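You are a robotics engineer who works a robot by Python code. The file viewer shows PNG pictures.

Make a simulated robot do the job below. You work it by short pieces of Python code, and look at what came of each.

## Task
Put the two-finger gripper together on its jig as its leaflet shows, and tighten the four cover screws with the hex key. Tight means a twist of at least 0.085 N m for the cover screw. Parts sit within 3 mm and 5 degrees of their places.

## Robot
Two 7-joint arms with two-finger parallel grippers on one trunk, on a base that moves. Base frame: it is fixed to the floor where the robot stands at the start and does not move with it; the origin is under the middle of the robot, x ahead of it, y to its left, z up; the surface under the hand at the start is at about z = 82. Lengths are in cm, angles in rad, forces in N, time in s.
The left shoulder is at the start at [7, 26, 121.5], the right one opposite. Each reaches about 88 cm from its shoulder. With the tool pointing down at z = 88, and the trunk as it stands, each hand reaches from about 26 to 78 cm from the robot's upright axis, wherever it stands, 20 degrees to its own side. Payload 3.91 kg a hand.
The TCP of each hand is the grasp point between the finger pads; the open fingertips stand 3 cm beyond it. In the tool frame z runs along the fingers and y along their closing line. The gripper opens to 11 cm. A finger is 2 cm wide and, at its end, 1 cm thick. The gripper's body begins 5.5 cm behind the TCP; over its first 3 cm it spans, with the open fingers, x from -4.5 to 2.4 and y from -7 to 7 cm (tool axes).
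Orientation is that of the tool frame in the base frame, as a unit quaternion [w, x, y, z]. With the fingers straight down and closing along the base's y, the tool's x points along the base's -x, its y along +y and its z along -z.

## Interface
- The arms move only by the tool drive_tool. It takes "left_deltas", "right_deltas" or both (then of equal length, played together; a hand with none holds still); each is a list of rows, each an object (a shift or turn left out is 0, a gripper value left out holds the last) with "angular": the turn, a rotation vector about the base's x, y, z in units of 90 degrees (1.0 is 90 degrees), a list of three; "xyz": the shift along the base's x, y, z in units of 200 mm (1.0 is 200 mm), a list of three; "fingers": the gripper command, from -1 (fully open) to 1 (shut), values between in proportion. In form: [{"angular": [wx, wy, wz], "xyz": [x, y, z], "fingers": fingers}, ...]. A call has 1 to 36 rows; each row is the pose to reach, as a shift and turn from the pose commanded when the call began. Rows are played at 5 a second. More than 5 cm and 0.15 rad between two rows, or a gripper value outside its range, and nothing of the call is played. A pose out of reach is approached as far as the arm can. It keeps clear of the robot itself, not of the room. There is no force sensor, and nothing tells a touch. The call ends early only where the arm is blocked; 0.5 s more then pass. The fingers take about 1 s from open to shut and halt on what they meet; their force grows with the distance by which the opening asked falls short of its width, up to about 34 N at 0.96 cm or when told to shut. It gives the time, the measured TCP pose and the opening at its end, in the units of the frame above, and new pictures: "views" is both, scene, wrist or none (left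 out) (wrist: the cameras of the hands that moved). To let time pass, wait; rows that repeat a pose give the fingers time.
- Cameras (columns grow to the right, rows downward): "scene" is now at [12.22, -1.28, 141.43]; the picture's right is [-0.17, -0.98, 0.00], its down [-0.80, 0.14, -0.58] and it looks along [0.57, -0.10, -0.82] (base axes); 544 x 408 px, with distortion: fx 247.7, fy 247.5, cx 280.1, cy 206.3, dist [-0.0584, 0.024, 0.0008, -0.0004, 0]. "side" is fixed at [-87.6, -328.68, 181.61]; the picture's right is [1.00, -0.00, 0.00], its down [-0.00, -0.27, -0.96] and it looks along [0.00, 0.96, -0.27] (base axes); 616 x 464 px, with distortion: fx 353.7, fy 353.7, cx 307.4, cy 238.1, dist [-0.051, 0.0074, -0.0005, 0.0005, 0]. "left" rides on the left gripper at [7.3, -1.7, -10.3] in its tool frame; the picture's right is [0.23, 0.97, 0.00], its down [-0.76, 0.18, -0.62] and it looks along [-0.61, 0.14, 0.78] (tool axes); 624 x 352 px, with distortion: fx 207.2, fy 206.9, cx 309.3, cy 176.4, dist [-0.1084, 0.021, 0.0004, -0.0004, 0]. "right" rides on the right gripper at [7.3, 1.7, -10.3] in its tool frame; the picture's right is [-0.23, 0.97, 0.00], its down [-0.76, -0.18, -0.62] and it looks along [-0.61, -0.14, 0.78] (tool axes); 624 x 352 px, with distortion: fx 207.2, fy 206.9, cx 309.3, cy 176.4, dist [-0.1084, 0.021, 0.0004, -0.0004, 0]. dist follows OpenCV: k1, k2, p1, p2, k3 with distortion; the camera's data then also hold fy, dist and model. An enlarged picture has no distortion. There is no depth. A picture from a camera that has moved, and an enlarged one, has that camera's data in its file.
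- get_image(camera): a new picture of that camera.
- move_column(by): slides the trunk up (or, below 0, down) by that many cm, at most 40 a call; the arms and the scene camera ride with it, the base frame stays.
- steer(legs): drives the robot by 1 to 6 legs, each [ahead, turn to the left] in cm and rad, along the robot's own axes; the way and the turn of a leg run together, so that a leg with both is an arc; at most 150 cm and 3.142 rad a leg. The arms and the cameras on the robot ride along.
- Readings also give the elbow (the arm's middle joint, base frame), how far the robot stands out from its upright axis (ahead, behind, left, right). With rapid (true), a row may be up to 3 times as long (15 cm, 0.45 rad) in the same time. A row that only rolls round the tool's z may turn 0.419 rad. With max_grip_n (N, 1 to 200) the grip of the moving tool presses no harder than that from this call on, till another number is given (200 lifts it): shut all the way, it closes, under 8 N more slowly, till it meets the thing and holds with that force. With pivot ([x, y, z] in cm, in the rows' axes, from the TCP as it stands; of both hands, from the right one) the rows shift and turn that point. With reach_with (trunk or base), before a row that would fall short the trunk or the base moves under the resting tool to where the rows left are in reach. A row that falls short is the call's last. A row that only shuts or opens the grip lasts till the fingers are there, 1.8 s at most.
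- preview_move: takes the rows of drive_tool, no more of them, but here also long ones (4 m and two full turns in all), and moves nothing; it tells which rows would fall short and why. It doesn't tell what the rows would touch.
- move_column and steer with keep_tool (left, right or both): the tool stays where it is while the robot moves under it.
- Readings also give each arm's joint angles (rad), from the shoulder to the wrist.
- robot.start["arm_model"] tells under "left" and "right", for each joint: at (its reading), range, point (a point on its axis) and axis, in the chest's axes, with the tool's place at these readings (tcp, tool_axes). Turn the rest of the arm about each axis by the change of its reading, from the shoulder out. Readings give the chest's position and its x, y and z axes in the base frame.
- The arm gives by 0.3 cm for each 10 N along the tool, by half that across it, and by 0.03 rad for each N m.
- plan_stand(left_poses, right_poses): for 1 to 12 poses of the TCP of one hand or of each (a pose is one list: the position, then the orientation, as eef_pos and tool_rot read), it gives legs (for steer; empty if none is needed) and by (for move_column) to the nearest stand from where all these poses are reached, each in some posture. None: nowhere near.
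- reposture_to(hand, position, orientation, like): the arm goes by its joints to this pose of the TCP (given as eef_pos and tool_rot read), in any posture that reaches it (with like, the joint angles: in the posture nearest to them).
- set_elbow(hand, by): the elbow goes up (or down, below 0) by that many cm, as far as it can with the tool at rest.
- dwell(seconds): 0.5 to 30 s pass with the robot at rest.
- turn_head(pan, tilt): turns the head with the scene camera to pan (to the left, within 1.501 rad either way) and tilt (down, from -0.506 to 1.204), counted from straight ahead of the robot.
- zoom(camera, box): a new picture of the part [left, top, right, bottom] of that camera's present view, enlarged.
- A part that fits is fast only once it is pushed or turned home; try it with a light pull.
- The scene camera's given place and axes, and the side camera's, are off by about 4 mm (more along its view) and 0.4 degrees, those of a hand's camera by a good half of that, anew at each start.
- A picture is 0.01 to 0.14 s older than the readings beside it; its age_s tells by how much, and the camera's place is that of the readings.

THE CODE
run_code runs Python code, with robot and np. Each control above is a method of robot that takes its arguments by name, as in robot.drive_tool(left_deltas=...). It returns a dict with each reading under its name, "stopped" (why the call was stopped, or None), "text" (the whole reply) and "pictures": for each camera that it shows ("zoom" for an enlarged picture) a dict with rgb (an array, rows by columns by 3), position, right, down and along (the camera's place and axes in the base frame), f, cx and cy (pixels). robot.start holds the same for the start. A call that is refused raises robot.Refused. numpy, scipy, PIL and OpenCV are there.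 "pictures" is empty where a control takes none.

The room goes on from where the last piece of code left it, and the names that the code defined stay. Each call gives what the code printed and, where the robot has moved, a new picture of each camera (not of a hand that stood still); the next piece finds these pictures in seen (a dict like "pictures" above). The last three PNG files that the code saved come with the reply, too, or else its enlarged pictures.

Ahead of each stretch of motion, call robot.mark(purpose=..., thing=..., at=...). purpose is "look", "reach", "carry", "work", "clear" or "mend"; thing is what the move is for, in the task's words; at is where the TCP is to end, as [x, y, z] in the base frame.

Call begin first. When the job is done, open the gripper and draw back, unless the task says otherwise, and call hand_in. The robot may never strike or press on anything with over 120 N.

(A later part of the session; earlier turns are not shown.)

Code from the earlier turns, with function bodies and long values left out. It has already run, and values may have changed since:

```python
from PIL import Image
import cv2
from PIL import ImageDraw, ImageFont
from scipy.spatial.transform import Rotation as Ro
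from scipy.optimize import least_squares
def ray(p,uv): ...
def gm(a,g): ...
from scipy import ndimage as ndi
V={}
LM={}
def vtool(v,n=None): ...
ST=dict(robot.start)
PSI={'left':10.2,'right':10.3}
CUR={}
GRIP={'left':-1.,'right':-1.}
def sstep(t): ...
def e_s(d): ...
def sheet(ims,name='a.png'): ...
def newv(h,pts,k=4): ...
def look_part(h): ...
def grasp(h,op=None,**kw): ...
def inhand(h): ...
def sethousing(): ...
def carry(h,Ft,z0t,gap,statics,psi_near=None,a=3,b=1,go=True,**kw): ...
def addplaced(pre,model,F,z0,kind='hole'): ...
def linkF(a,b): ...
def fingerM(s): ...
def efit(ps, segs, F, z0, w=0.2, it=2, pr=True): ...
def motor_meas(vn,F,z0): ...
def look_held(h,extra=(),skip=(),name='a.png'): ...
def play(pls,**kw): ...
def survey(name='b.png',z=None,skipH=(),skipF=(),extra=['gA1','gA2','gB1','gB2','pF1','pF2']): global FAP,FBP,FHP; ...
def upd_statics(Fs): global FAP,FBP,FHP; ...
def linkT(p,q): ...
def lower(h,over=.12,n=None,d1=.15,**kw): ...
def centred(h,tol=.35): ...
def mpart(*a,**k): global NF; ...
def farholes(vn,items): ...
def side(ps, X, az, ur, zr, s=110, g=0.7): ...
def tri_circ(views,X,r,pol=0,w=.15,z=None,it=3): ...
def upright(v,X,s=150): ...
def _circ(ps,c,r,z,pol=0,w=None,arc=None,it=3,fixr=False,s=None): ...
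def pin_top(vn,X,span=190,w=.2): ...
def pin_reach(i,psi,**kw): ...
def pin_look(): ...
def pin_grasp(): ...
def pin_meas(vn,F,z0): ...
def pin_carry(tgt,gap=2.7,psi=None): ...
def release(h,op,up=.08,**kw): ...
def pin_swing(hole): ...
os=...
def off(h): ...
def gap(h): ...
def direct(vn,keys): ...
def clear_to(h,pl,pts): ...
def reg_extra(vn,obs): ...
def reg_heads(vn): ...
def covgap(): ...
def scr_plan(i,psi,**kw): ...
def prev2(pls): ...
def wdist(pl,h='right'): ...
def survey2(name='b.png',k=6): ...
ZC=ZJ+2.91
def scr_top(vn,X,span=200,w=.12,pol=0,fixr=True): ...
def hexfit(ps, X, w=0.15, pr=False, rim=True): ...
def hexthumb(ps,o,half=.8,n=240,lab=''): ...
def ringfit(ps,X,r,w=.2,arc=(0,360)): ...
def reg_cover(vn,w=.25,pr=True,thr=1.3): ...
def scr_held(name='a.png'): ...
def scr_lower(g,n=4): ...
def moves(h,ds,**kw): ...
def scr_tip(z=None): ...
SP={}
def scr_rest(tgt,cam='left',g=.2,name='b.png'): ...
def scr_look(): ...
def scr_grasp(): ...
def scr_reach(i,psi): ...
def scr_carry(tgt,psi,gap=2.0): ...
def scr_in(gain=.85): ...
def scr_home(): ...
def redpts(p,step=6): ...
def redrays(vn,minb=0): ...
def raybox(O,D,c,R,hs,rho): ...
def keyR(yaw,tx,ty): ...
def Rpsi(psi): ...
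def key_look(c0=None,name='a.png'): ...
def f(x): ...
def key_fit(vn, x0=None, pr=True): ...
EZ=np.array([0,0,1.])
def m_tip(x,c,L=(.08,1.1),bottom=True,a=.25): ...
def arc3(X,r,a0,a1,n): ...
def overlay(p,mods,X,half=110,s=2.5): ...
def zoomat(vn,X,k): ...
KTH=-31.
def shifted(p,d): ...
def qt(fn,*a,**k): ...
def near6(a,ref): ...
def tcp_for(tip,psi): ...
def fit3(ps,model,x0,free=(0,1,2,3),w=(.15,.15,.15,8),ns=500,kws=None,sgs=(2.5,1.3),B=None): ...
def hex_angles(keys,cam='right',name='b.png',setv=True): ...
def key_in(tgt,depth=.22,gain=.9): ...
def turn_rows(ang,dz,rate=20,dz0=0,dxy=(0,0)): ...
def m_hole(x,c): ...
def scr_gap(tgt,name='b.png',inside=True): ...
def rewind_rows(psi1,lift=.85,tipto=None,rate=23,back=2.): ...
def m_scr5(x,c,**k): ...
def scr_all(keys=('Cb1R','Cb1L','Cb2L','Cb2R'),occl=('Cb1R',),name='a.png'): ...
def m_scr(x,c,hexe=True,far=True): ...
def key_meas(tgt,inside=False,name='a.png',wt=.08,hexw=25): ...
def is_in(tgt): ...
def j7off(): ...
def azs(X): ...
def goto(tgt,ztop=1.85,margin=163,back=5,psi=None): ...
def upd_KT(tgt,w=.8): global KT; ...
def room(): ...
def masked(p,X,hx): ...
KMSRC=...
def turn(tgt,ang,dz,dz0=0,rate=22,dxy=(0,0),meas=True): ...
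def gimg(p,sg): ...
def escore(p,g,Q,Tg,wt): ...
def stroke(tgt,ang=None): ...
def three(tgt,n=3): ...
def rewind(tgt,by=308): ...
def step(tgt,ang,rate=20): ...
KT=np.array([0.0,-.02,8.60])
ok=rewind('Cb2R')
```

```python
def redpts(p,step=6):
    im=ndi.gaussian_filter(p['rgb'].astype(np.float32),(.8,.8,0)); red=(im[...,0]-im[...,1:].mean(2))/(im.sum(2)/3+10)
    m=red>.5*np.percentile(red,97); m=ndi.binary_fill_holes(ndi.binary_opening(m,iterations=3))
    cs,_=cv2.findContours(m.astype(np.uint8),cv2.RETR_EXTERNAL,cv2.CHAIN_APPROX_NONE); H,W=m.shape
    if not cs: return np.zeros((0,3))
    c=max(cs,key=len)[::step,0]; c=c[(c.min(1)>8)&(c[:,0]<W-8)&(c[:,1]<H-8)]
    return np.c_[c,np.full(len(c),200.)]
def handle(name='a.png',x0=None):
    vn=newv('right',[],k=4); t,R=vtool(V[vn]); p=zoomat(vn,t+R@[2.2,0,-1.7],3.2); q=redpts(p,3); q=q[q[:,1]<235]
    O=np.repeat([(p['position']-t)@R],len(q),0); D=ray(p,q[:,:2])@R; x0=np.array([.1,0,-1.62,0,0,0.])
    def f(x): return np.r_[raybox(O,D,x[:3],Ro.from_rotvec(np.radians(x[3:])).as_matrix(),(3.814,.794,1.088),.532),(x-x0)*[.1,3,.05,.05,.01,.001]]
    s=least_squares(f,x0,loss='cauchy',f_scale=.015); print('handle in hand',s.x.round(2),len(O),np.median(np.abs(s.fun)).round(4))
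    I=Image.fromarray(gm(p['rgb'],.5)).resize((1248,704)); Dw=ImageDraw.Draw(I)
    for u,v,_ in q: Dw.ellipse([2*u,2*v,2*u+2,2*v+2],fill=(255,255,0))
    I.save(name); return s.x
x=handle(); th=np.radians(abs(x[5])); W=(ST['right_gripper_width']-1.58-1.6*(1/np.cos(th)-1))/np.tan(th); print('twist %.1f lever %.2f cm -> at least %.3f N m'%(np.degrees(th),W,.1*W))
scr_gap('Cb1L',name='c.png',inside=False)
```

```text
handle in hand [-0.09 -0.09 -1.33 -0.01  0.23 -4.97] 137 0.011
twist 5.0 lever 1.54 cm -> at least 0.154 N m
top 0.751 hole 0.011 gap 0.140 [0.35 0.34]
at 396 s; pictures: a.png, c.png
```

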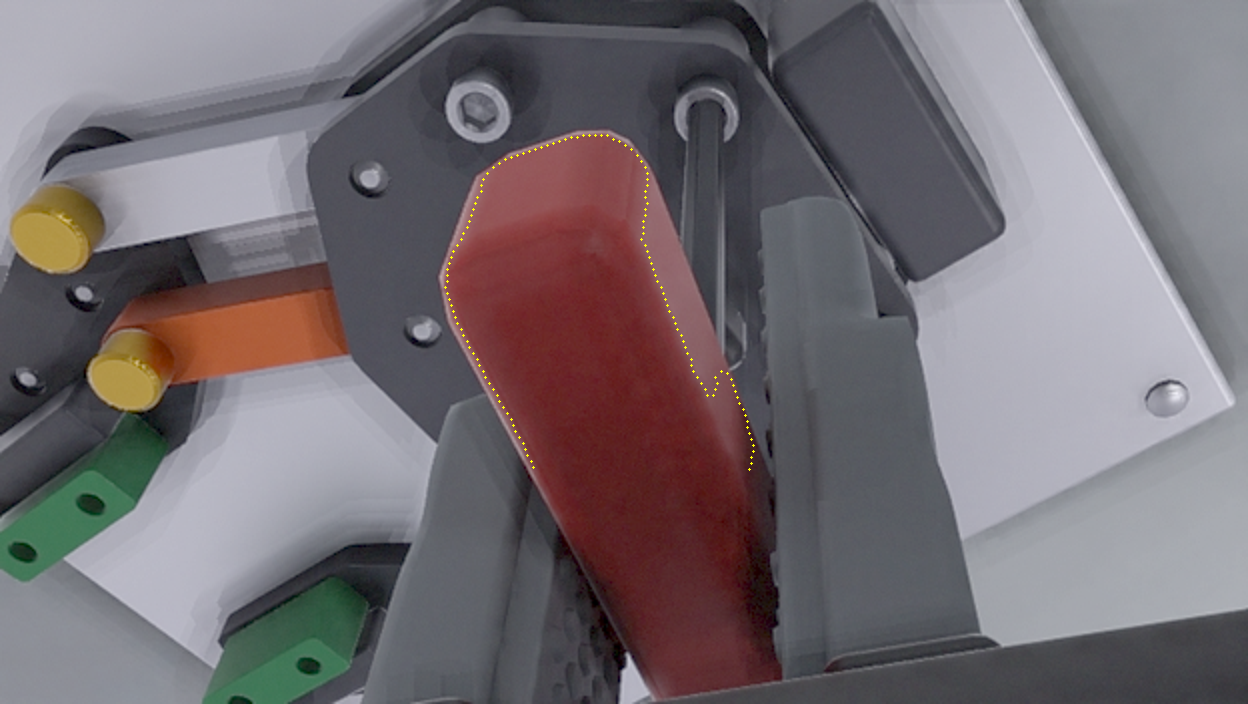

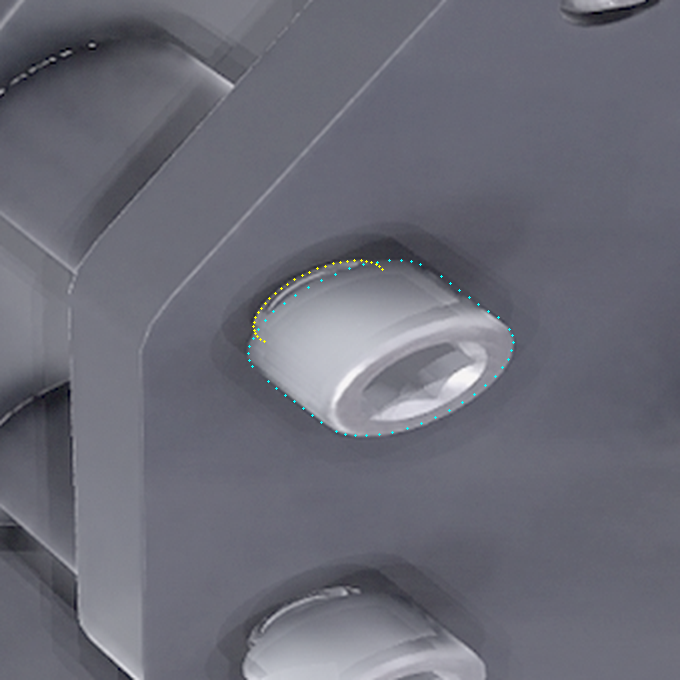

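```python
_m_scr=m_scr
def m_scr(x,c,hexe=True,far=True):
    Q,T,w=_m_scr(x,c,hexe,far); X=np.array(x[:3]); az=np.arctan2(*(c-X)[1::-1])
    if (c[2]-X[2])/np.linalg.norm(c-X)<.8: return Q,T,w
    q,t=arc3(X-.02*EZ,.47,az-1.2,az+1.2,20); return np.r_[q,Q],np.r_[t,T],np.r_[np.ones(20),w]
KMSRC=KMSRC.replace("ns=600,kws=[dict(far=False,hexe=False)])","ns=600,kws=[dict(far=False,hexe=False if inside else 'near')])"); exec(KMSRC)
def goto(tgt,ztop=1.85,margin=165,back=4,psi=None,ease=0):
    h='right'; S=SP[tgt]; X=np.array([*LM['Ph'+tgt[1:]][:2],S['top']]); off=j7off()+.6*(azs(X)-azs(CUR[h]))
    psi=near6(S['hex']-KTH,off+margin-30) if psi is None else psi; tip=CUR[h]+Rpsi(PSI[h])@KT; lift=ZC+ztop-tip[2]+.1; g=GRIP[h]; p0=PSI[h]; back+=ease
    L=np.linalg.norm(X[:2]-tip[:2]); M=int(np.ceil(L/2.5))+1; tot=psi-p0-back; a2=np.sign(tot)*min(abs(tot),8*M); a1=tot-a2
    n0=int(np.ceil(back/7.5))+1 if ease else 0
    rows=[[*tcp_for(tip+[0,0,.1*(i+1)/n0],p0+back*min(1,(i+1)/(n0-1))),p0+back*min(1,(i+1)/(n0-1)),g] for i in range(n0)]
    rows+=[[*tcp_for(tip+[0,0,lift*z],p0+back),p0+back,g] for z in(.25,.6,1.)]; t1=tip+[0,0,lift]
    if abs(a1)>.5:
        N=int(np.ceil(abs(a1)/23+.5)); wv=np.ones(N); wv[0]=.5
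        rows+=[[*tcp_for(t1,p0+back+a1*x),p0+back+a1*x,g] for x in np.cumsum(wv)/wv.sum()]
    t2=np.array([X[0],X[1],t1[2]])
    for i in range(1,M+1): p=p0+back+a1+a2*i/M; rows.append([*tcp_for(t1+(t2-t1)*sstep(i/M),p),p,g])
    zt=X[2]+.42; rows+=[[*tcp_for([X[0],X[1],t1[2]+(zt-t1[2])*x],psi),psi,g] for x in(.6,1.)]; pl=np.array(rows)
    print('to psi %.1f, offset %.0f'%(psi,off),len(pl)); robot.mark(purpose='reach',thing='cover screw',at=pl[-1,:3].tolist()); play({h:pl}); d,dth,inh=key_meas(tgt,hexw=12)
    return np.hypot(*d[:2])<.25 and abs(dth)<10 and .1<d[2]<.8 and np.ptp(S['hexm'])<9
SP['Cb2R']['tight']=(1498,1.72); SP['Cb2R']['hex']=57.; SP['Cb2R']['top']=ZC+.6
SP['Cb1L'].update(hex=36.,net=902); SP['Cb2L'].update(net=898); SP['Cb1R'].update(net=907)
KT=np.array([0.,-.04,8.6])
print(goto('Cb1L',back=3,ease=5))
hex_angles(['Cb2R','Cb2L','Cb1R'])
```

```text
to psi 367.0, offset 231 25
right t 401.3 rows 25 at [ 47.88 -16.48  95.58] err [-0.081  0.137 -0.107] psi 366.42 (-0.58) tilt [0.11 0.01] w 1.57 q [1.429, -0.278, -2.068, 1.88, -1.169, -0.265, -2.506] cz 138.21
tip-screw [0.082 0.051 0.375] dth -2.1 in hand [-0.135 -0.058  8.547] scores [0.41 0.34 0.28 0.28] | left view: top 0.744 dR [ 0.02 -0.07  0.  ] psi 366.43 tilt [0.07 0.05] w 1.57 hex expected 36.0 right 34.8 left 39.1 both 37.5
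True
Cb2R hex 2.4 (was 57.0) score 5.3 [-0.05  0.12]
Cb2L hex 41.2 (was 39.4) score 5.4 [-0.02  0.1 ]
Cb1R hex 36.3 (was 36.7) score 5.1 [-0.08  0.11]
at 401 s; pictures: scene, right, side, a.png, b.png
```

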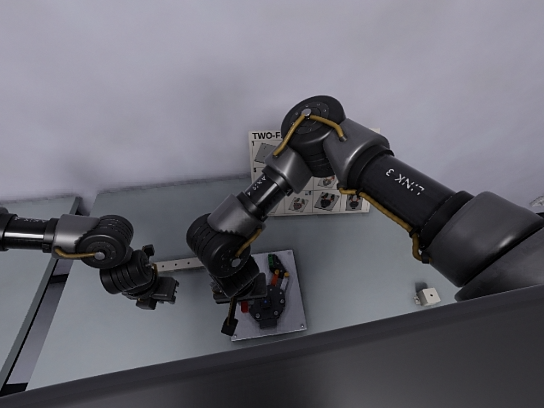

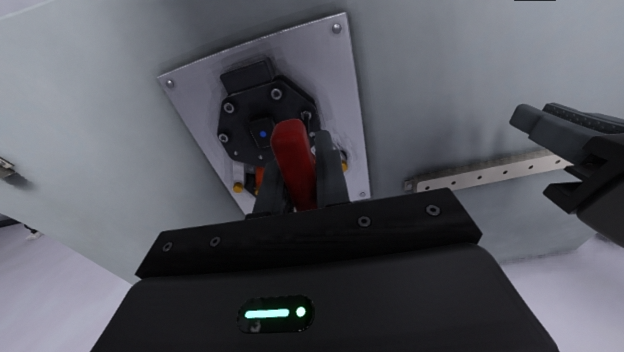

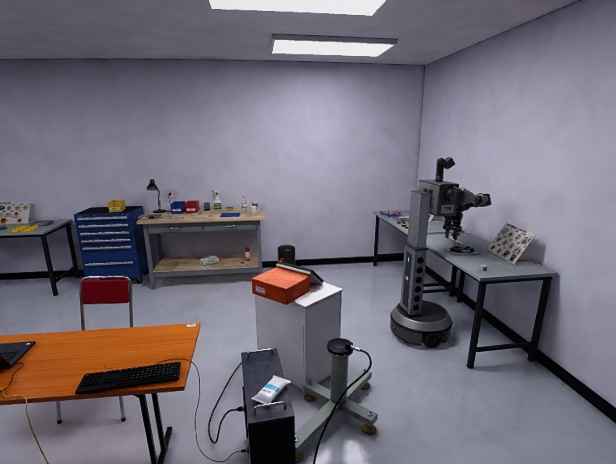

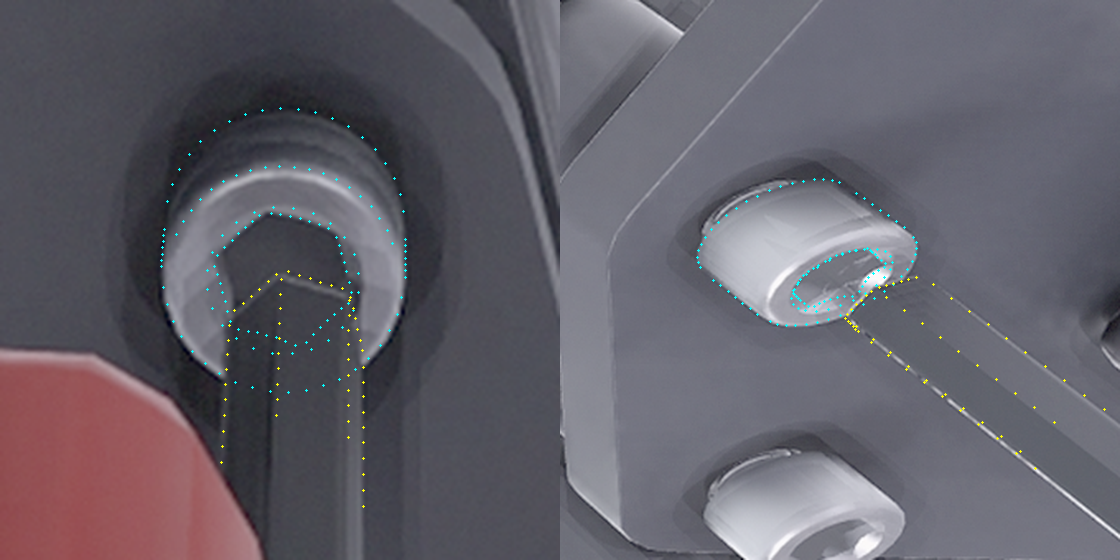

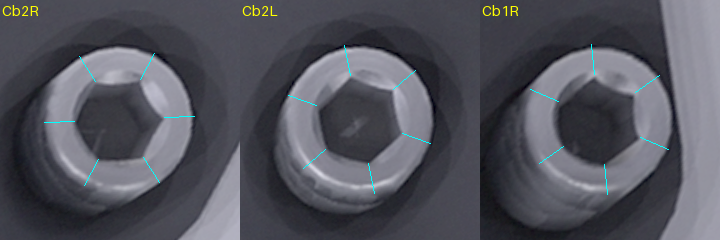

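```python
def m_scr(x,c,hexe=True,far=True):
    Q,T,w=_m_scr(x,c,hexe,far); X=np.array(x[:3]); az=np.arctan2(*(c-X)[1::-1])
    if (c[2]-X[2])/np.linalg.norm(c-X)<.8: return Q,T,w
    q,t=arc3(X-.02*EZ,.452,az-1.2,az+1.2,20); return np.r_[q,Q],np.r_[t,T],np.r_[np.ones(20),w]
def room(): return np.degrees(2.93-ST['right_joint angles'][6])
def finish(tgt,upto=1435,st=16):
    S=SP[tgt]
    if not stroke(tgt): return False
    if not rewind(tgt): return False
    os.replace('a.png','b.png')
    if not stroke(tgt,ang=upto-S['net']+6): return False
    while room()>4:
        w=step(tgt,min(st if ST['right_gripper_width']<1.6 else 4,room()))
        if w>=1.67: S['tight']=(S['net'],w); key_meas(tgt,inside=True); return True
    return False
key_meas('Cb1L',hexw=12); KT=np.array([-.1,-.05,8.58])
print(finish('Cb1L'))
```

```text
tip-screw [0.082 0.051 0.376] dth 0.5 in hand [-0.135 -0.057  8.546] scores [0.4  0.34 0.29 0.28] | left view: top 0.745 dR [ 0.02 -0.07  0.  ] psi 366.43 tilt [0.07 0.05] w 1.57 hex expected 37.5 right 34.9 left 39.2 both 35.0
right t 402.3 rows 4 at [ 47.8  -16.74  95.03] err [-0.023 -0.122  0.157] psi 365.84 (-0.12) tilt [-0.01  0.23] w 1.57 q [1.415, -0.274, -2.079, 1.874, -1.162, -0.281, -2.508] cz 138.21
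tip-screw [-0.007 -0.015 -0.237] dth -0.1 in hand [-0.142  0.004  8.58 ] scores [0.4  0.35 0.28 0.28] | left view: top 0.740 dR [ 0.02 -0.    0.  ] psi 365.88 tilt [0.02 0.18] w 1.57 
right t 406.1 rows 16 at [ 47.85 -16.85  94.89] err [ 0.012 -0.07   0.045] psi 54.26 (-0.04) tilt [0.1  0.05] w 1.57 q [1.34, -0.243, -2.009, 1.854, -1.265, -0.319, 2.899] cz 138.34
turned in all 1242
tip-screw [-0.036 -0.03  -0.261] dth -5.9 in hand [-0.18  -0.033  8.58 ] scores [0.39 0.34 0.31 0.31] | left view: top 0.662 dR [-0.08  0.01  0.  ] psi 54.35 tilt [ 0.06 -0.05] w 1.57 
net 1208
right t 410.2 rows 18 at [ 47.8  -16.65  95.74] err [0.042 0.019 0.039] psi 362.18 (-0.18) tilt [0.22 0.35] w 1.57 q [1.426, -0.276, -2.066, 1.885, -1.173, -0.274, -2.429] cz 138.15
tip-screw [0.042 0.008 0.432] dth -0.5 in hand [-0.226 -0.027  8.682] scores [0.4  0.35 0.3  0.26] | left view: top 0.673 dR [ 0.02 -0.06  0.  ] psi 362.26 tilt [0.07 0.23] w 1.57 hex expected 31.4 right 31.6 left 35.9 both 31.8
right t 411.3 rows 4 at [ 47.7  -16.65  94.83] err [-0.033  0.022 -0.104] psi 362.75 (-0.00) tilt [0.11 0.12] w 1.57 q [1.41, -0.278, -2.08, 1.869, -1.164, -0.283, -2.456] cz 138.15
tip-screw [-0.035  0.016 -0.336] dth 0.0 in hand [-0.169 -0.022  8.58 ] scores [0.4  0.34 0.28 0.28] | left view: top 0.665 dR [-0.01  0.05  0.  ] psi 362.79 tilt [0.1  0.08] w 1.57 
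right t 414.2 rows 12 at [ 48.02 -16.84  94.7 ] err [-0.003 -0.002 -0.029] psi 129.33 (-0.04) tilt [-0.05 -0.1 ] w 1.57 q [1.353, -0.244, -2.026, 1.85, -1.243, -0.312, 1.587] cz 138.41
turned in all 1476
tip-screw [-0.009 -0.022 -0.354] dth -6.0 in hand [-0.041 -0.077  8.58 ] scores [0.34 0.31 0.26 0.26] | left view: top 0.575 dR [-0.15  0.09  0.  ] psi 129.30 tilt [ 0.16 -0.  ] w 1.57 
net 1435
step 16 (got 15.6) net 1451 psi 113.7 w 1.57 z 94.70 
step 16 (got 16.0) net 1467 psi 97.7 w 1.57 z 94.70 
step 16 (got 15.7) net 1482 psi 82.0 w 1.64 z 94.70 
step 4 (got 4.2) net 1486 psi 77.8 w 1.65 z 94.70 
step 4 (got 3.7) net 1490 psi 74.2 w 1.70 z 94.76 
tip-screw [-0.023 -0.015 -0.311] dth -1.1 in hand [-0.048 -0.059  8.58 ] scores [0.37 0.3  0.26 0.26] | left view: top 0.586 dR [-0.07 -0.04  0.  ] psi 74.23 tilt [ 0.1 -0.1] w 1.7 
True
at 418 s; pictures: scene, right, side, b.png, a.png
```

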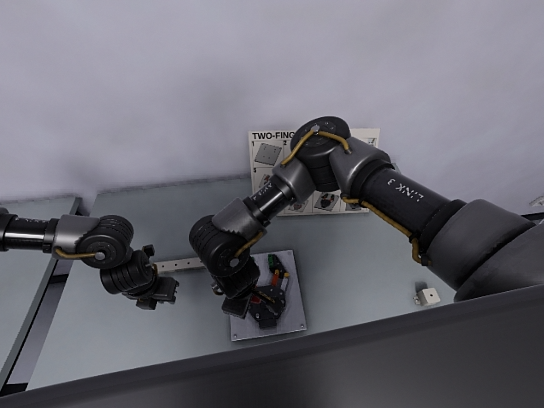

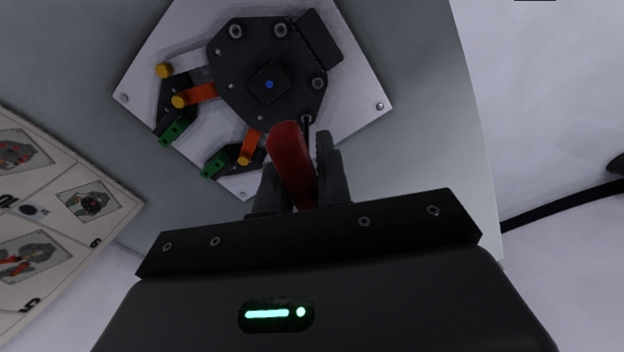

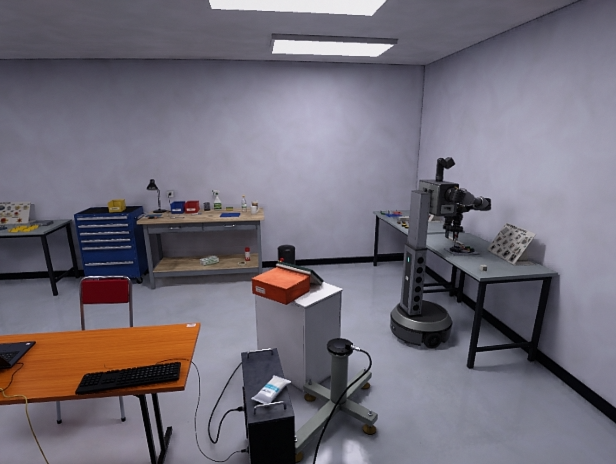

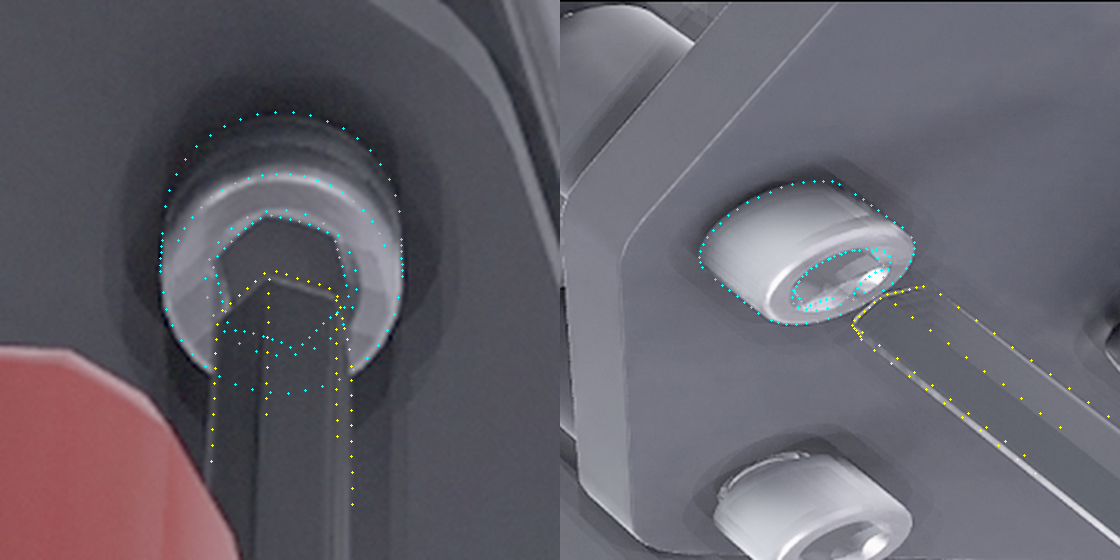

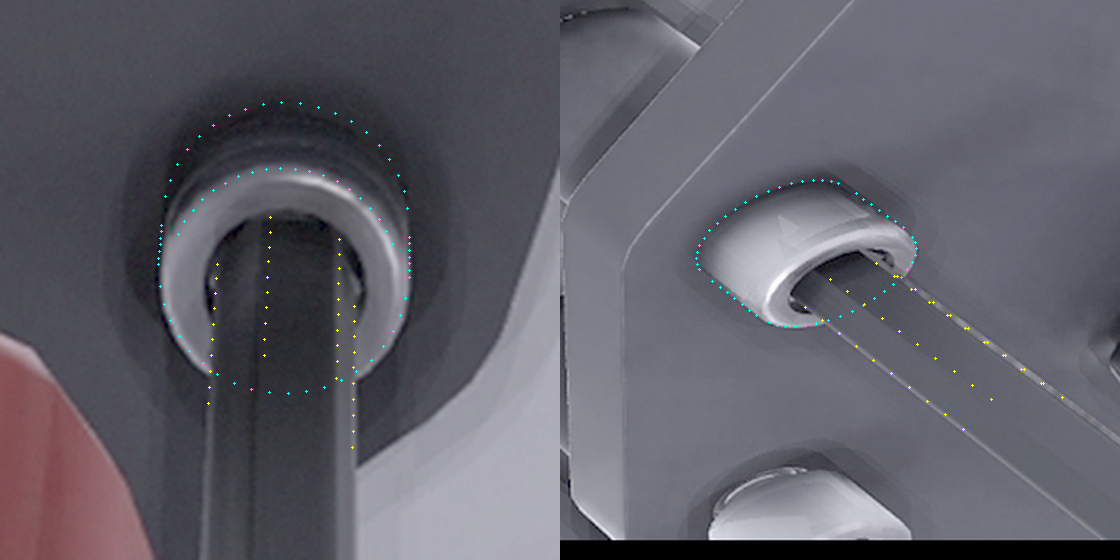

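```python
x=handle('c.png'); SP['Cb1L']['top']=ZC+.6; SP['Cb1L']['hex']=(PSI['right']+KTH+4.5+12)%60
KT=np.array([-.08,-.04,8.58]); SP['Cb2L']['hex']=40.5
print(goto('Cb2L',ztop=1.3,back=3,ease=4.5))
hex_angles(['Cb2R','Cb1L','Cb1R'],setv=False)
```

```text
handle in hand [-0.25 -0.19 -1.12 -0.02  0.02 -3.3 ] 133 0.0223
to psi 371.5, offset 221 23
right t 423.0 rows 23 at [ 45.35 -19.31  95.61] err [-0.083 -0.173 -0.064] psi 370.78 (-0.72) tilt [ 0.02 -0.23] w 1.6 q [1.401, -0.274, -2.089, 1.993, -1.203, -0.337, -2.473] cz 138.38
tip-screw [ 0.089 -0.184  0.379] dth -0.7 in hand [-0.112 -0.047  8.569] scores [0.38 0.34 0.27 0.28] | left view: top 0.765 dR [0.07 0.01 0.  ] psi 370.73 tilt [ 0.17 -0.18] w 1.6 hex expected 40.5 right 40.4 left 41.9 both 40.4
True
Cb2R hex 1.8 (was 2.4) score 5.2 [-0.19  0.  ]
Cb1L hex 57.2 (was 59.7) score 3.3 [-0.02 -0.06]
Cb1R hex 35.0 (was 36.3) score 5.0 [-0.23 -0.07]
at 423 s; pictures: scene, right, side, c.png, a.png, b.png
```

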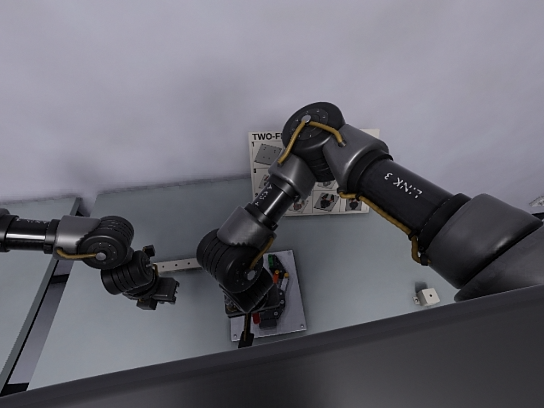

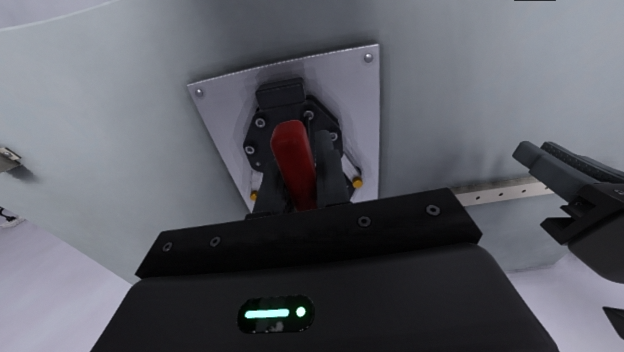

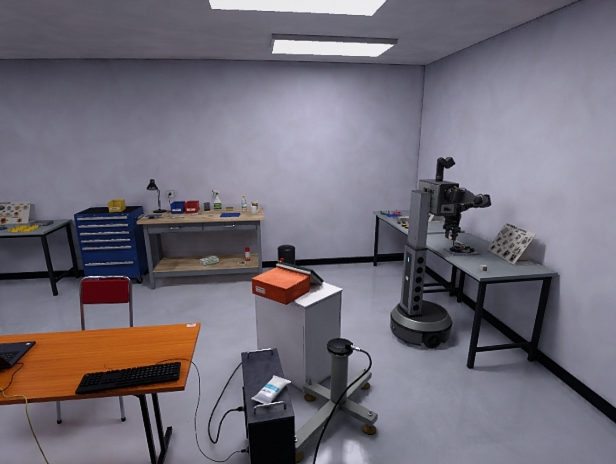

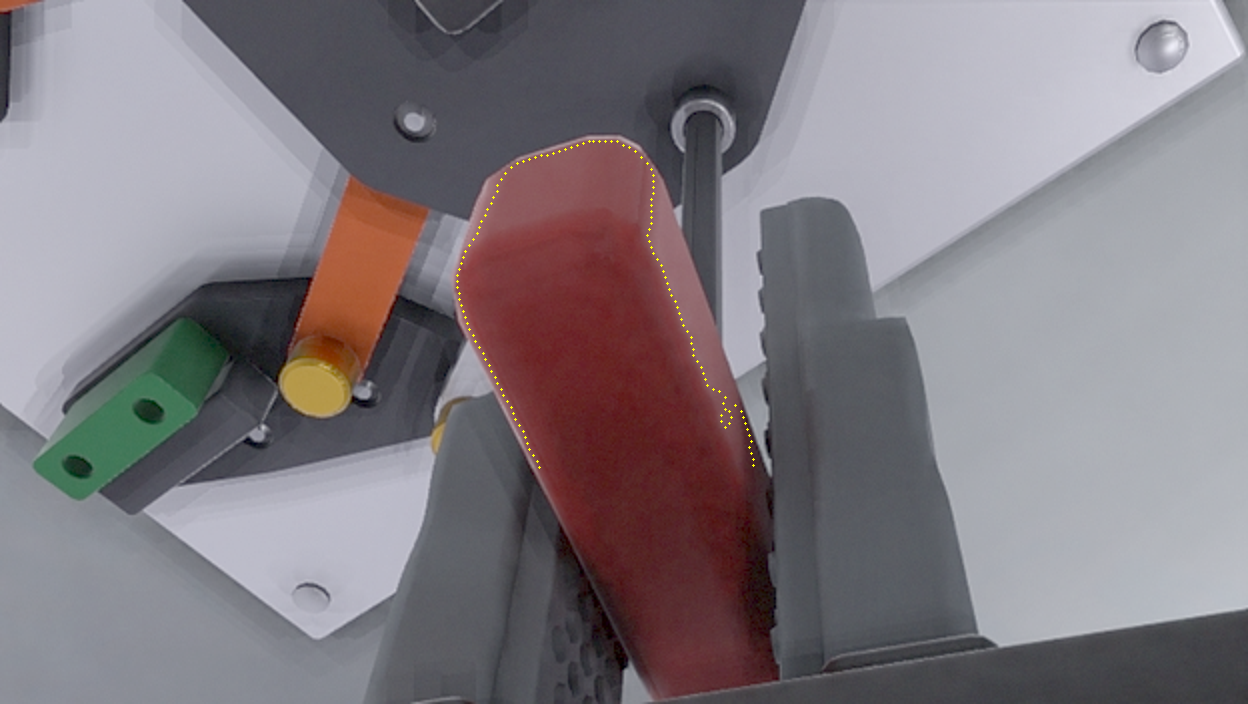

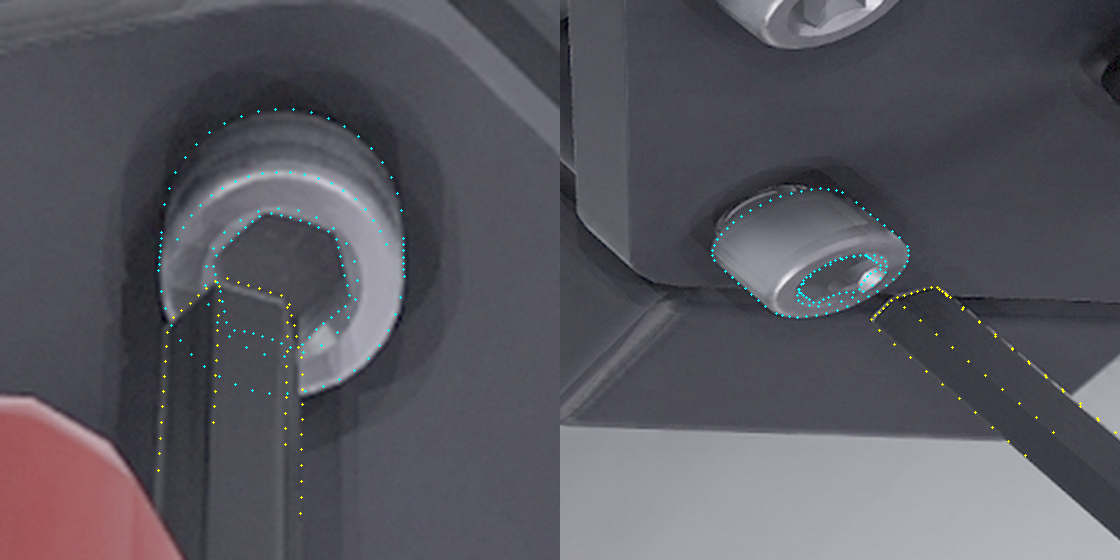

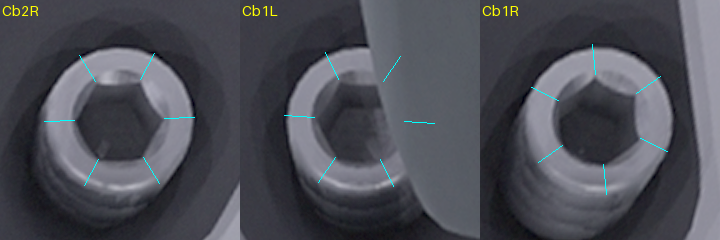

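```python
def stroke(tgt,ang=None):
    w0=ST['right_gripper_width']; upd_KT(tgt); key_in(tgt,depth=.34); S=SP[tgt]
    if not is_in(tgt): print('NOT IN'); return False
    return turn_on(tgt,ang)
def turn_on(tgt,ang=None):
    S=SP[tgt]; dxy=np.clip(Rpsi(PSI['right'])[:2,:2]@(S['inh'][:2]-KT[:2]),-.05,.05)
    ang=min(room(),ang or 999); dz0=float(np.clip(-.36-S['d'][2],-.08,.04))
    turn(tgt,-ang,-(ang-6)/3600,dz0=dz0,dxy=dxy); S['net']=S.get('net',0)+ang-6; upd_KT(tgt,.5); print('net %.0f'%S['net'])
    return ST['right_gripper_width']<1.625 and is_in(tgt)
def last(tgt,st=14):
    S=SP[tgt]
    while room()>3:
        w=step(tgt,min(st if ST['right_gripper_width']<1.625 else 5,room()))
        if w>=1.695: S['tight']=(S['net'],w); key_meas(tgt,inside=True); return True
    return False
def finish(tgt,upto=1462):
    S=SP[tgt]
    if not stroke(tgt): return False
    if not rewind(tgt): return False
    os.replace('a.png','b.png')
    if not stroke(tgt,ang=upto-S['net']+6): return False
    return last(tgt)
print(finish('Cb2L'))
```

```text
right t 424.1 rows 4 at [ 45.43 -19.07  94.84] err [ 0.046  0.056 -0.063] psi 371.14 (-0.31) tilt [ 0.02 -0.23] w 1.6 q [1.388, -0.278, -2.101, 1.97, -1.192, -0.344, -2.499] cz 138.39
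tip-screw [ 0.002  0.011 -0.371] dth -0.2 in hand [-0.092 -0.043  8.58 ] scores [0.42 0.33 0.27 0.27] | left view: top 0.752 dR [0.01 0.01 0.  ] psi 371.22 tilt [ 0.1  -0.27] w 1.6 
right t 427.7 rows 16 at [ 45.41 -19.2   94.82] err [-0.006 -0.021  0.011] psi 60.67 (0.51) tilt [0.26 0.02] w 1.6 q [1.335, -0.246, -2.035, 1.977, -1.288, -0.372, 2.918] cz 138.12
turned in all 1225
tip-screw [-0.041 -0.028 -0.371] dth -6.1 in hand [ 0.016 -0.07   8.58 ] scores [0.4  0.32 0.28 0.28] | left view: top 0.678 dR [-0.09  0.05  0.  ] psi 60.57 tilt [ 0.31 -0.02] w 1.6 
net 1203
right t 431.7 rows 18 at [ 45.4  -19.25  95.72] err [ 0.002 -0.175  0.122] psi 368.26 (-0.31) tilt [-0.01  0.11] w 1.6 q [1.415, -0.279, -2.098, 2.0, -1.183, -0.335, -2.424] cz 138.48
tip-screw [ 0.019 -0.116  0.518] dth -0.7 in hand [-0.041 -0.072  8.573] scores [0.4  0.34 0.26 0.29] | left view: top 0.645 dR [ 0.04 -0.    0.  ] psi 368.39 tilt [0.16 0.08] w 1.6 hex expected 37.6 right 37.5 left 38.6 both 38.1
right t 432.8 rows 4 at [ 45.36 -18.86  94.76] err [-0.087  0.258 -0.072] psi 369.06 (-0.02) tilt [ 0.13 -0.22] w 1.6 q [1.401, -0.29, -2.114, 1.976, -1.176, -0.34, -2.45] cz 138.17
tip-screw [-0.018  0.041 -0.344] dth 0.1 in hand [-0.081 -0.116  8.58 ] scores [0.41 0.33 0.23 0.23] | left view: top 0.672 dR [-0.03 -0.02  0.  ] psi 369.19 tilt [ 0.36 -0.19] w 1.6 
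right t 436.2 rows 14 at [ 45.45 -19.11  94.73] err [ 0.054  0.037 -0.016] psi 104.38 (0.13) tilt [ 0. -0.] w 1.6 q [1.337, -0.246, -2.049, 1.969, -1.267, -0.372, 2.142] cz 138.35
turned in all 1490
tip-screw [-0.019 -0.006 -0.379] dth -5.9 in hand [ 0.081 -0.02   8.58 ] scores [0.37 0.29 0.32 0.32] | left view: top 0.565 dR [-0.02 -0.    0.  ] psi 104.47 tilt [0.01 0.12] w 1.6 
net 1462
step 14 (got 13.7) net 1476 psi 90.8 w 1.60 z 94.73 
step 14 (got 14.0) net 1490 psi 76.8 w 1.67 z 94.70 
step 5 (got 4.8) net 1495 psi 71.9 w 1.69 z 94.70 
step 5 (got 5.3) net 1500 psi 66.6 w 1.84 z 94.70 
tip-screw [-0.058 -0.09  -0.37 ] dth 16.3 in hand [ 0.186 -0.029  8.58 ] scores [0.38 0.3  0.27 0.27] | left view: top 0.606 dR [0.05 0.04 0.  ] psi 66.64 tilt [-0.11  0.21] w 1.84 
True
at 440 s; pictures: scene, right, side, b.png, a.png
```

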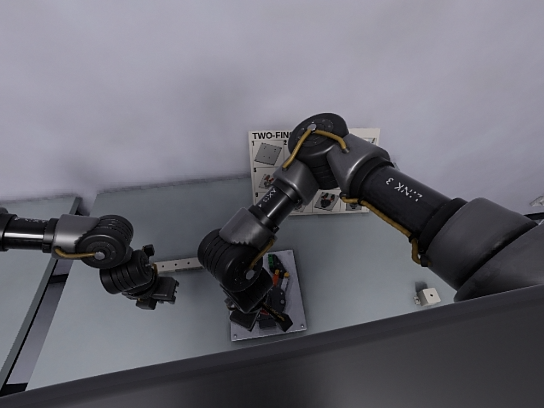

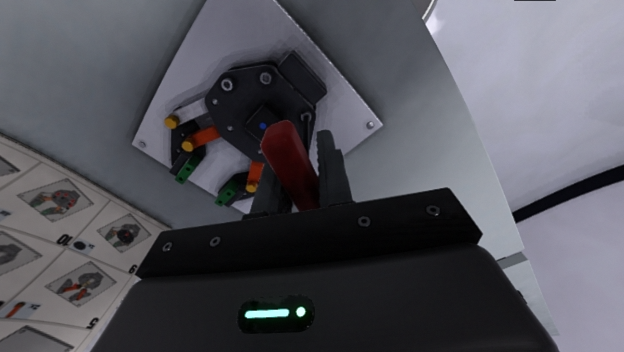

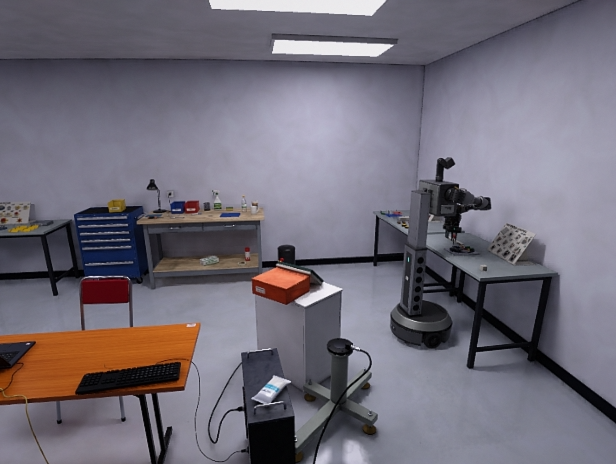

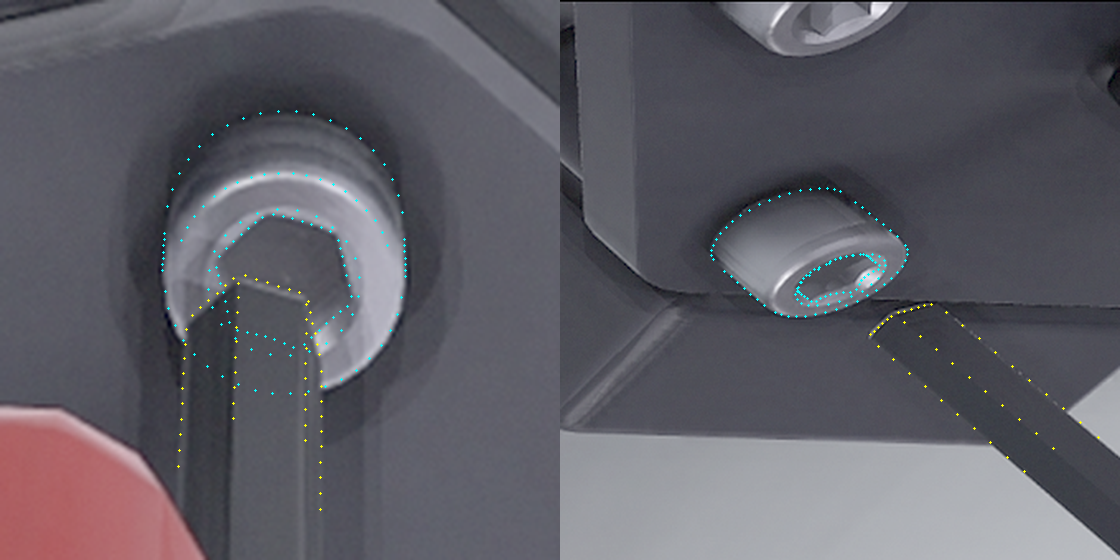

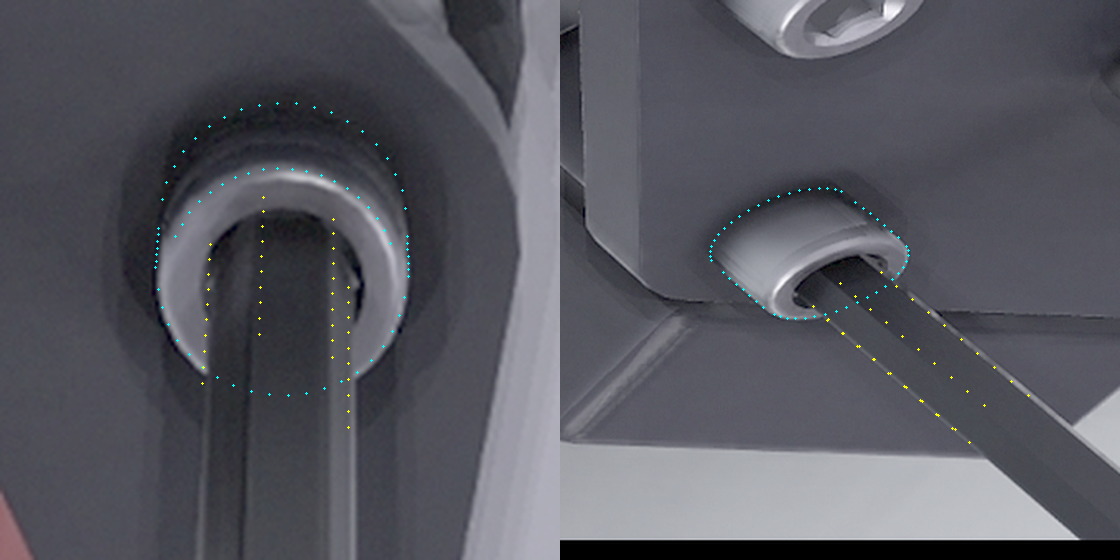

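```python
SP['Cb2L']['top']=ZC+.6; SP['Cb2L']['hex']=(PSI['right']+KTH+8.5+12)%60
LM0={k:LM[k].copy() for k in LM}; LM['Phb1R']=LM['Phb1R']+[-.08,-.03,0]
KT=np.array([0.,-.05,8.58]); SP['Cb1R']['hex']=35.5
ok=goto('Cb1R',back=3,ease=8); print(ok)
hex_angles(['Cb2R','Cb1L','Cb2L'],setv=False)
```

```text
to psi 366.5, offset 220 25
right t 444.8 rows 25 at [ 49.25 -25.78  95.71] err [-0.036 -0.051  0.049] psi 366.07 (-0.43) tilt [-0.01  0.11] w 1.54 q [1.449, -0.079, -2.145, 2.136, -1.141, -0.398, -2.477] cz 138.06
tip-screw [ 0.047 -0.064  0.442] dth -4.2 in hand [-0.03  -0.055  8.637] scores [0.4  0.3  0.33 0.34] | left view: top 0.802 dR [ 0.02 -0.05  0.  ] psi 366.10 tilt [0.09 0.17] w 1.54 hex expected 35.5 right 35.8 left 40.9 both 39.3
True
Cb2R hex 1.5 (was 2.4) score 5.4 [-0.06  0.09]
Cb1L hex 58.1 (was 59.7) score 5.1 [0.12 0.05]
Cb2L hex 54.2 (was 56.1) score 5.0 [0.07 0.11]
at 445 s; pictures: scene, right, side, a.png, b.png
```

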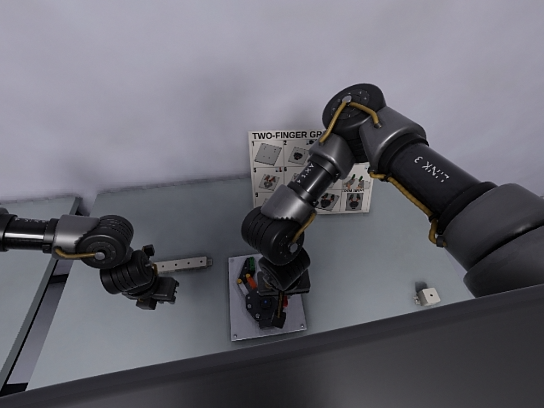

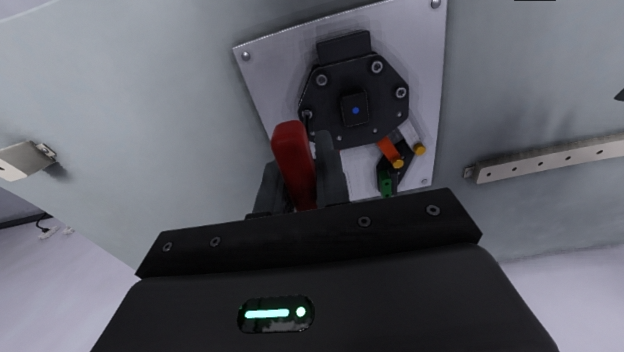

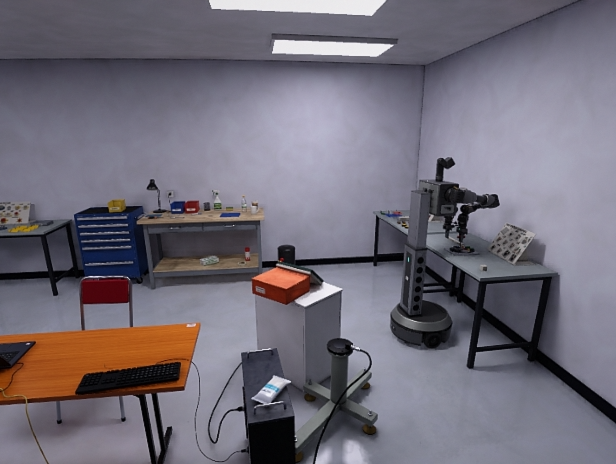

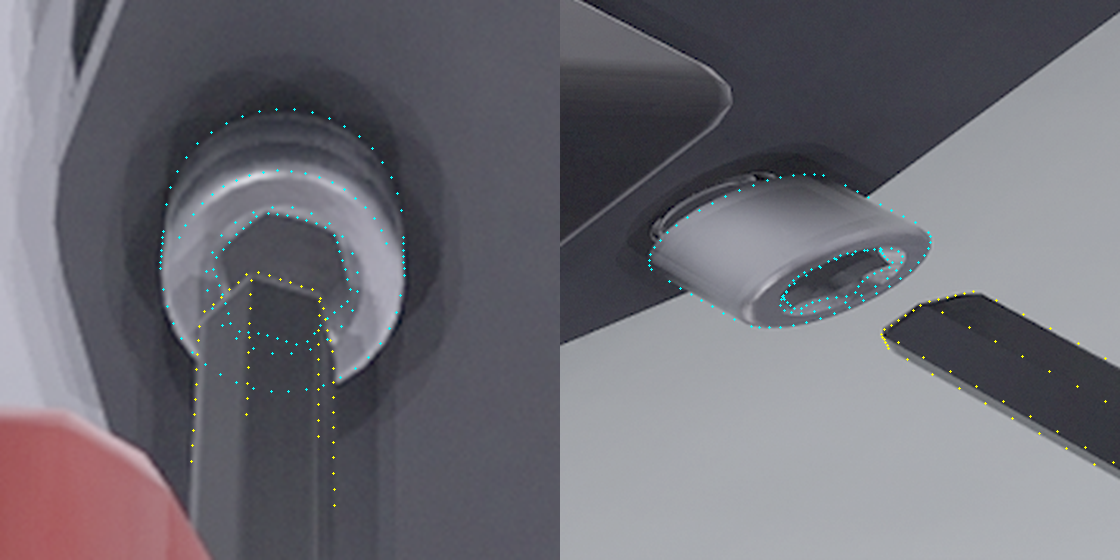

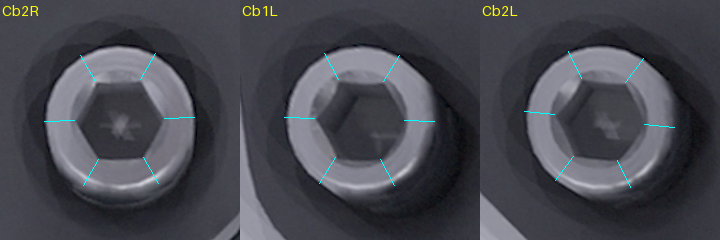

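```python
SP['Cb1R']['hex']=36.3; SP['Cb1R']['dth']=-1.2
print(finish('Cb1R',upto=1468))
```

```text
right t 445.8 rows 4 at [ 49.25 -25.68  94.91] err [ 0.003  0.08  -0.048] psi 367.00 (-0.30) tilt [0. 0.] w 1.54 q [1.431, -0.082, -2.155, 2.114, -1.136, -0.407, -2.51] cz 138.06
tip-screw [-0.005  0.022 -0.327] dth -0.2 in hand [-0.019 -0.052  8.58 ] scores [0.41 0.29 0.33 0.33] | left view: top 0.763 dR [0.01 0.09 0.  ] psi 367.08 tilt [ 0.12 -0.13] w 1.54 
right t 449.3 rows 16 at [ 49.19 -25.8   94.88] err [-0.022 -0.074  0.084] psi 55.28 (-0.11) tilt [0.3  0.16] w 1.54 q [1.351, -0.033, -2.056, 2.11, -1.269, -0.435, 2.916] cz 138.02
turned in all 1250
tip-screw [-0.003  0.01  -0.312] dth -5.9 in hand [-0.003 -0.039  8.58 ] scores [0.4  0.28 0.32 0.32] | left view: top 0.718 dR [0.02 0.06 0.  ] psi 55.35 tilt [0.3 0.2] w 1.54 
net 1213
right t 453.5 rows 18 at [ 49.06 -25.61  95.44] err [-0.179  0.14  -0.203] psi 363.67 (0.32) tilt [0.11 0.23] w 1.54 q [1.478, -0.106, -2.194, 2.135, -1.077, -0.4, -2.426] cz 138.22
tip-screw [-0.128  0.112  0.385] dth 5.8 in hand [ 0.058 -0.018  8.47 ] scores [0.35 0.29 0.33 0.34] | left view: top 0.649 dR [ 0.1  -0.05  0.  ] psi 363.59 tilt [0.21 0.22] w 1.54 hex expected 32.3 right 20.5 left 38.7 both 26.8
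False
at 453 s; pictures: scene, side, a.png
```

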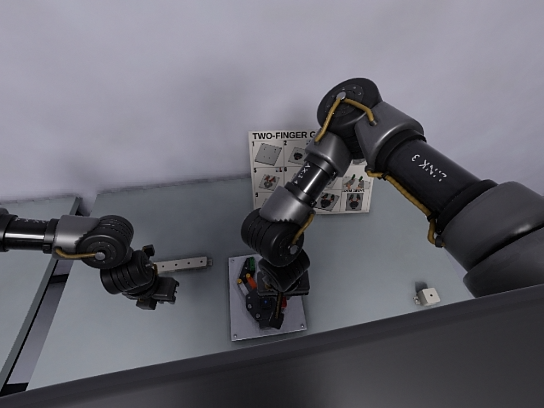

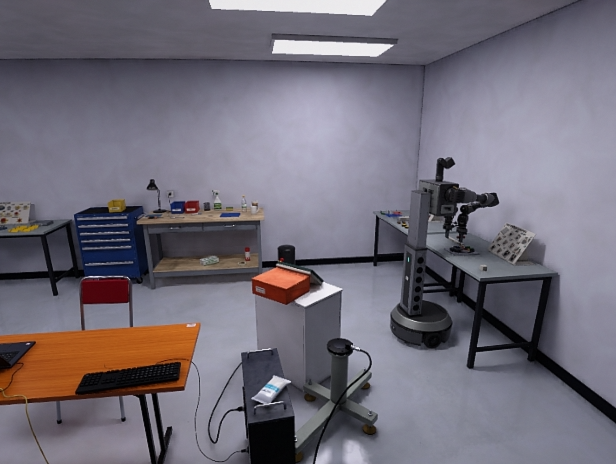

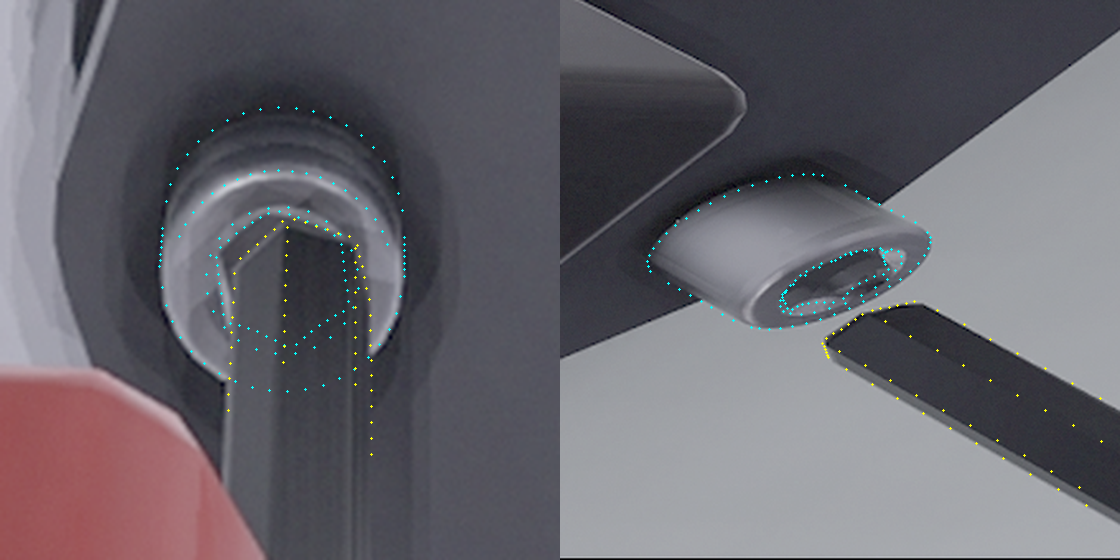

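```python
S=SP['Cb1R']; S['hex']=33.5; S['dth']=-.9; S['d']=np.array([-.115,.1,.4]); KT=np.array([.04,-.03,8.53])
if stroke('Cb1R',ang=1468-S['net']+6): print(last('Cb1R'))
```

```text
right t 454.6 rows 4 at [ 49.32 -25.8   94.78] err [ 0.028 -0.033  0.079] psi 364.47 (-0.02) tilt [0.11 0.23] w 1.54 q [1.463, -0.101, -2.204, 2.115, -1.068, -0.407, -2.463] cz 138.23
tip-screw [ 0.011  0.005 -0.314] dth -0.2 in hand [ 0.019 -0.042  8.53 ] scores [0.4  0.27 0.34 0.34] | left view: top 0.602 dR [0.06 0.02 0.  ] psi 364.34 tilt [0.08 0.28] w 1.54 
right t 457.5 rows 13 at [ 49.22 -25.74  94.61] err [-0.035  0.028 -0.075] psi 103.16 (0.13) tilt [-0.02  0.16] w 1.54 q [1.37, -0.044, -2.082, 2.107, -1.229, -0.426, 2.079] cz 138.09
turned in all 1511
tip-screw [-0.018 -0.076 -0.361] dth -6.0 in hand [0.2   0.024 8.53 ] scores [0.37 0.22 0.33 0.33] | left view: top 0.535 dR [0.08 0.08 0.  ] psi 103.12 tilt [-0.08  0.06] w 1.54 
net 1468
at 458 s; pictures: scene, right, side, a.png
```

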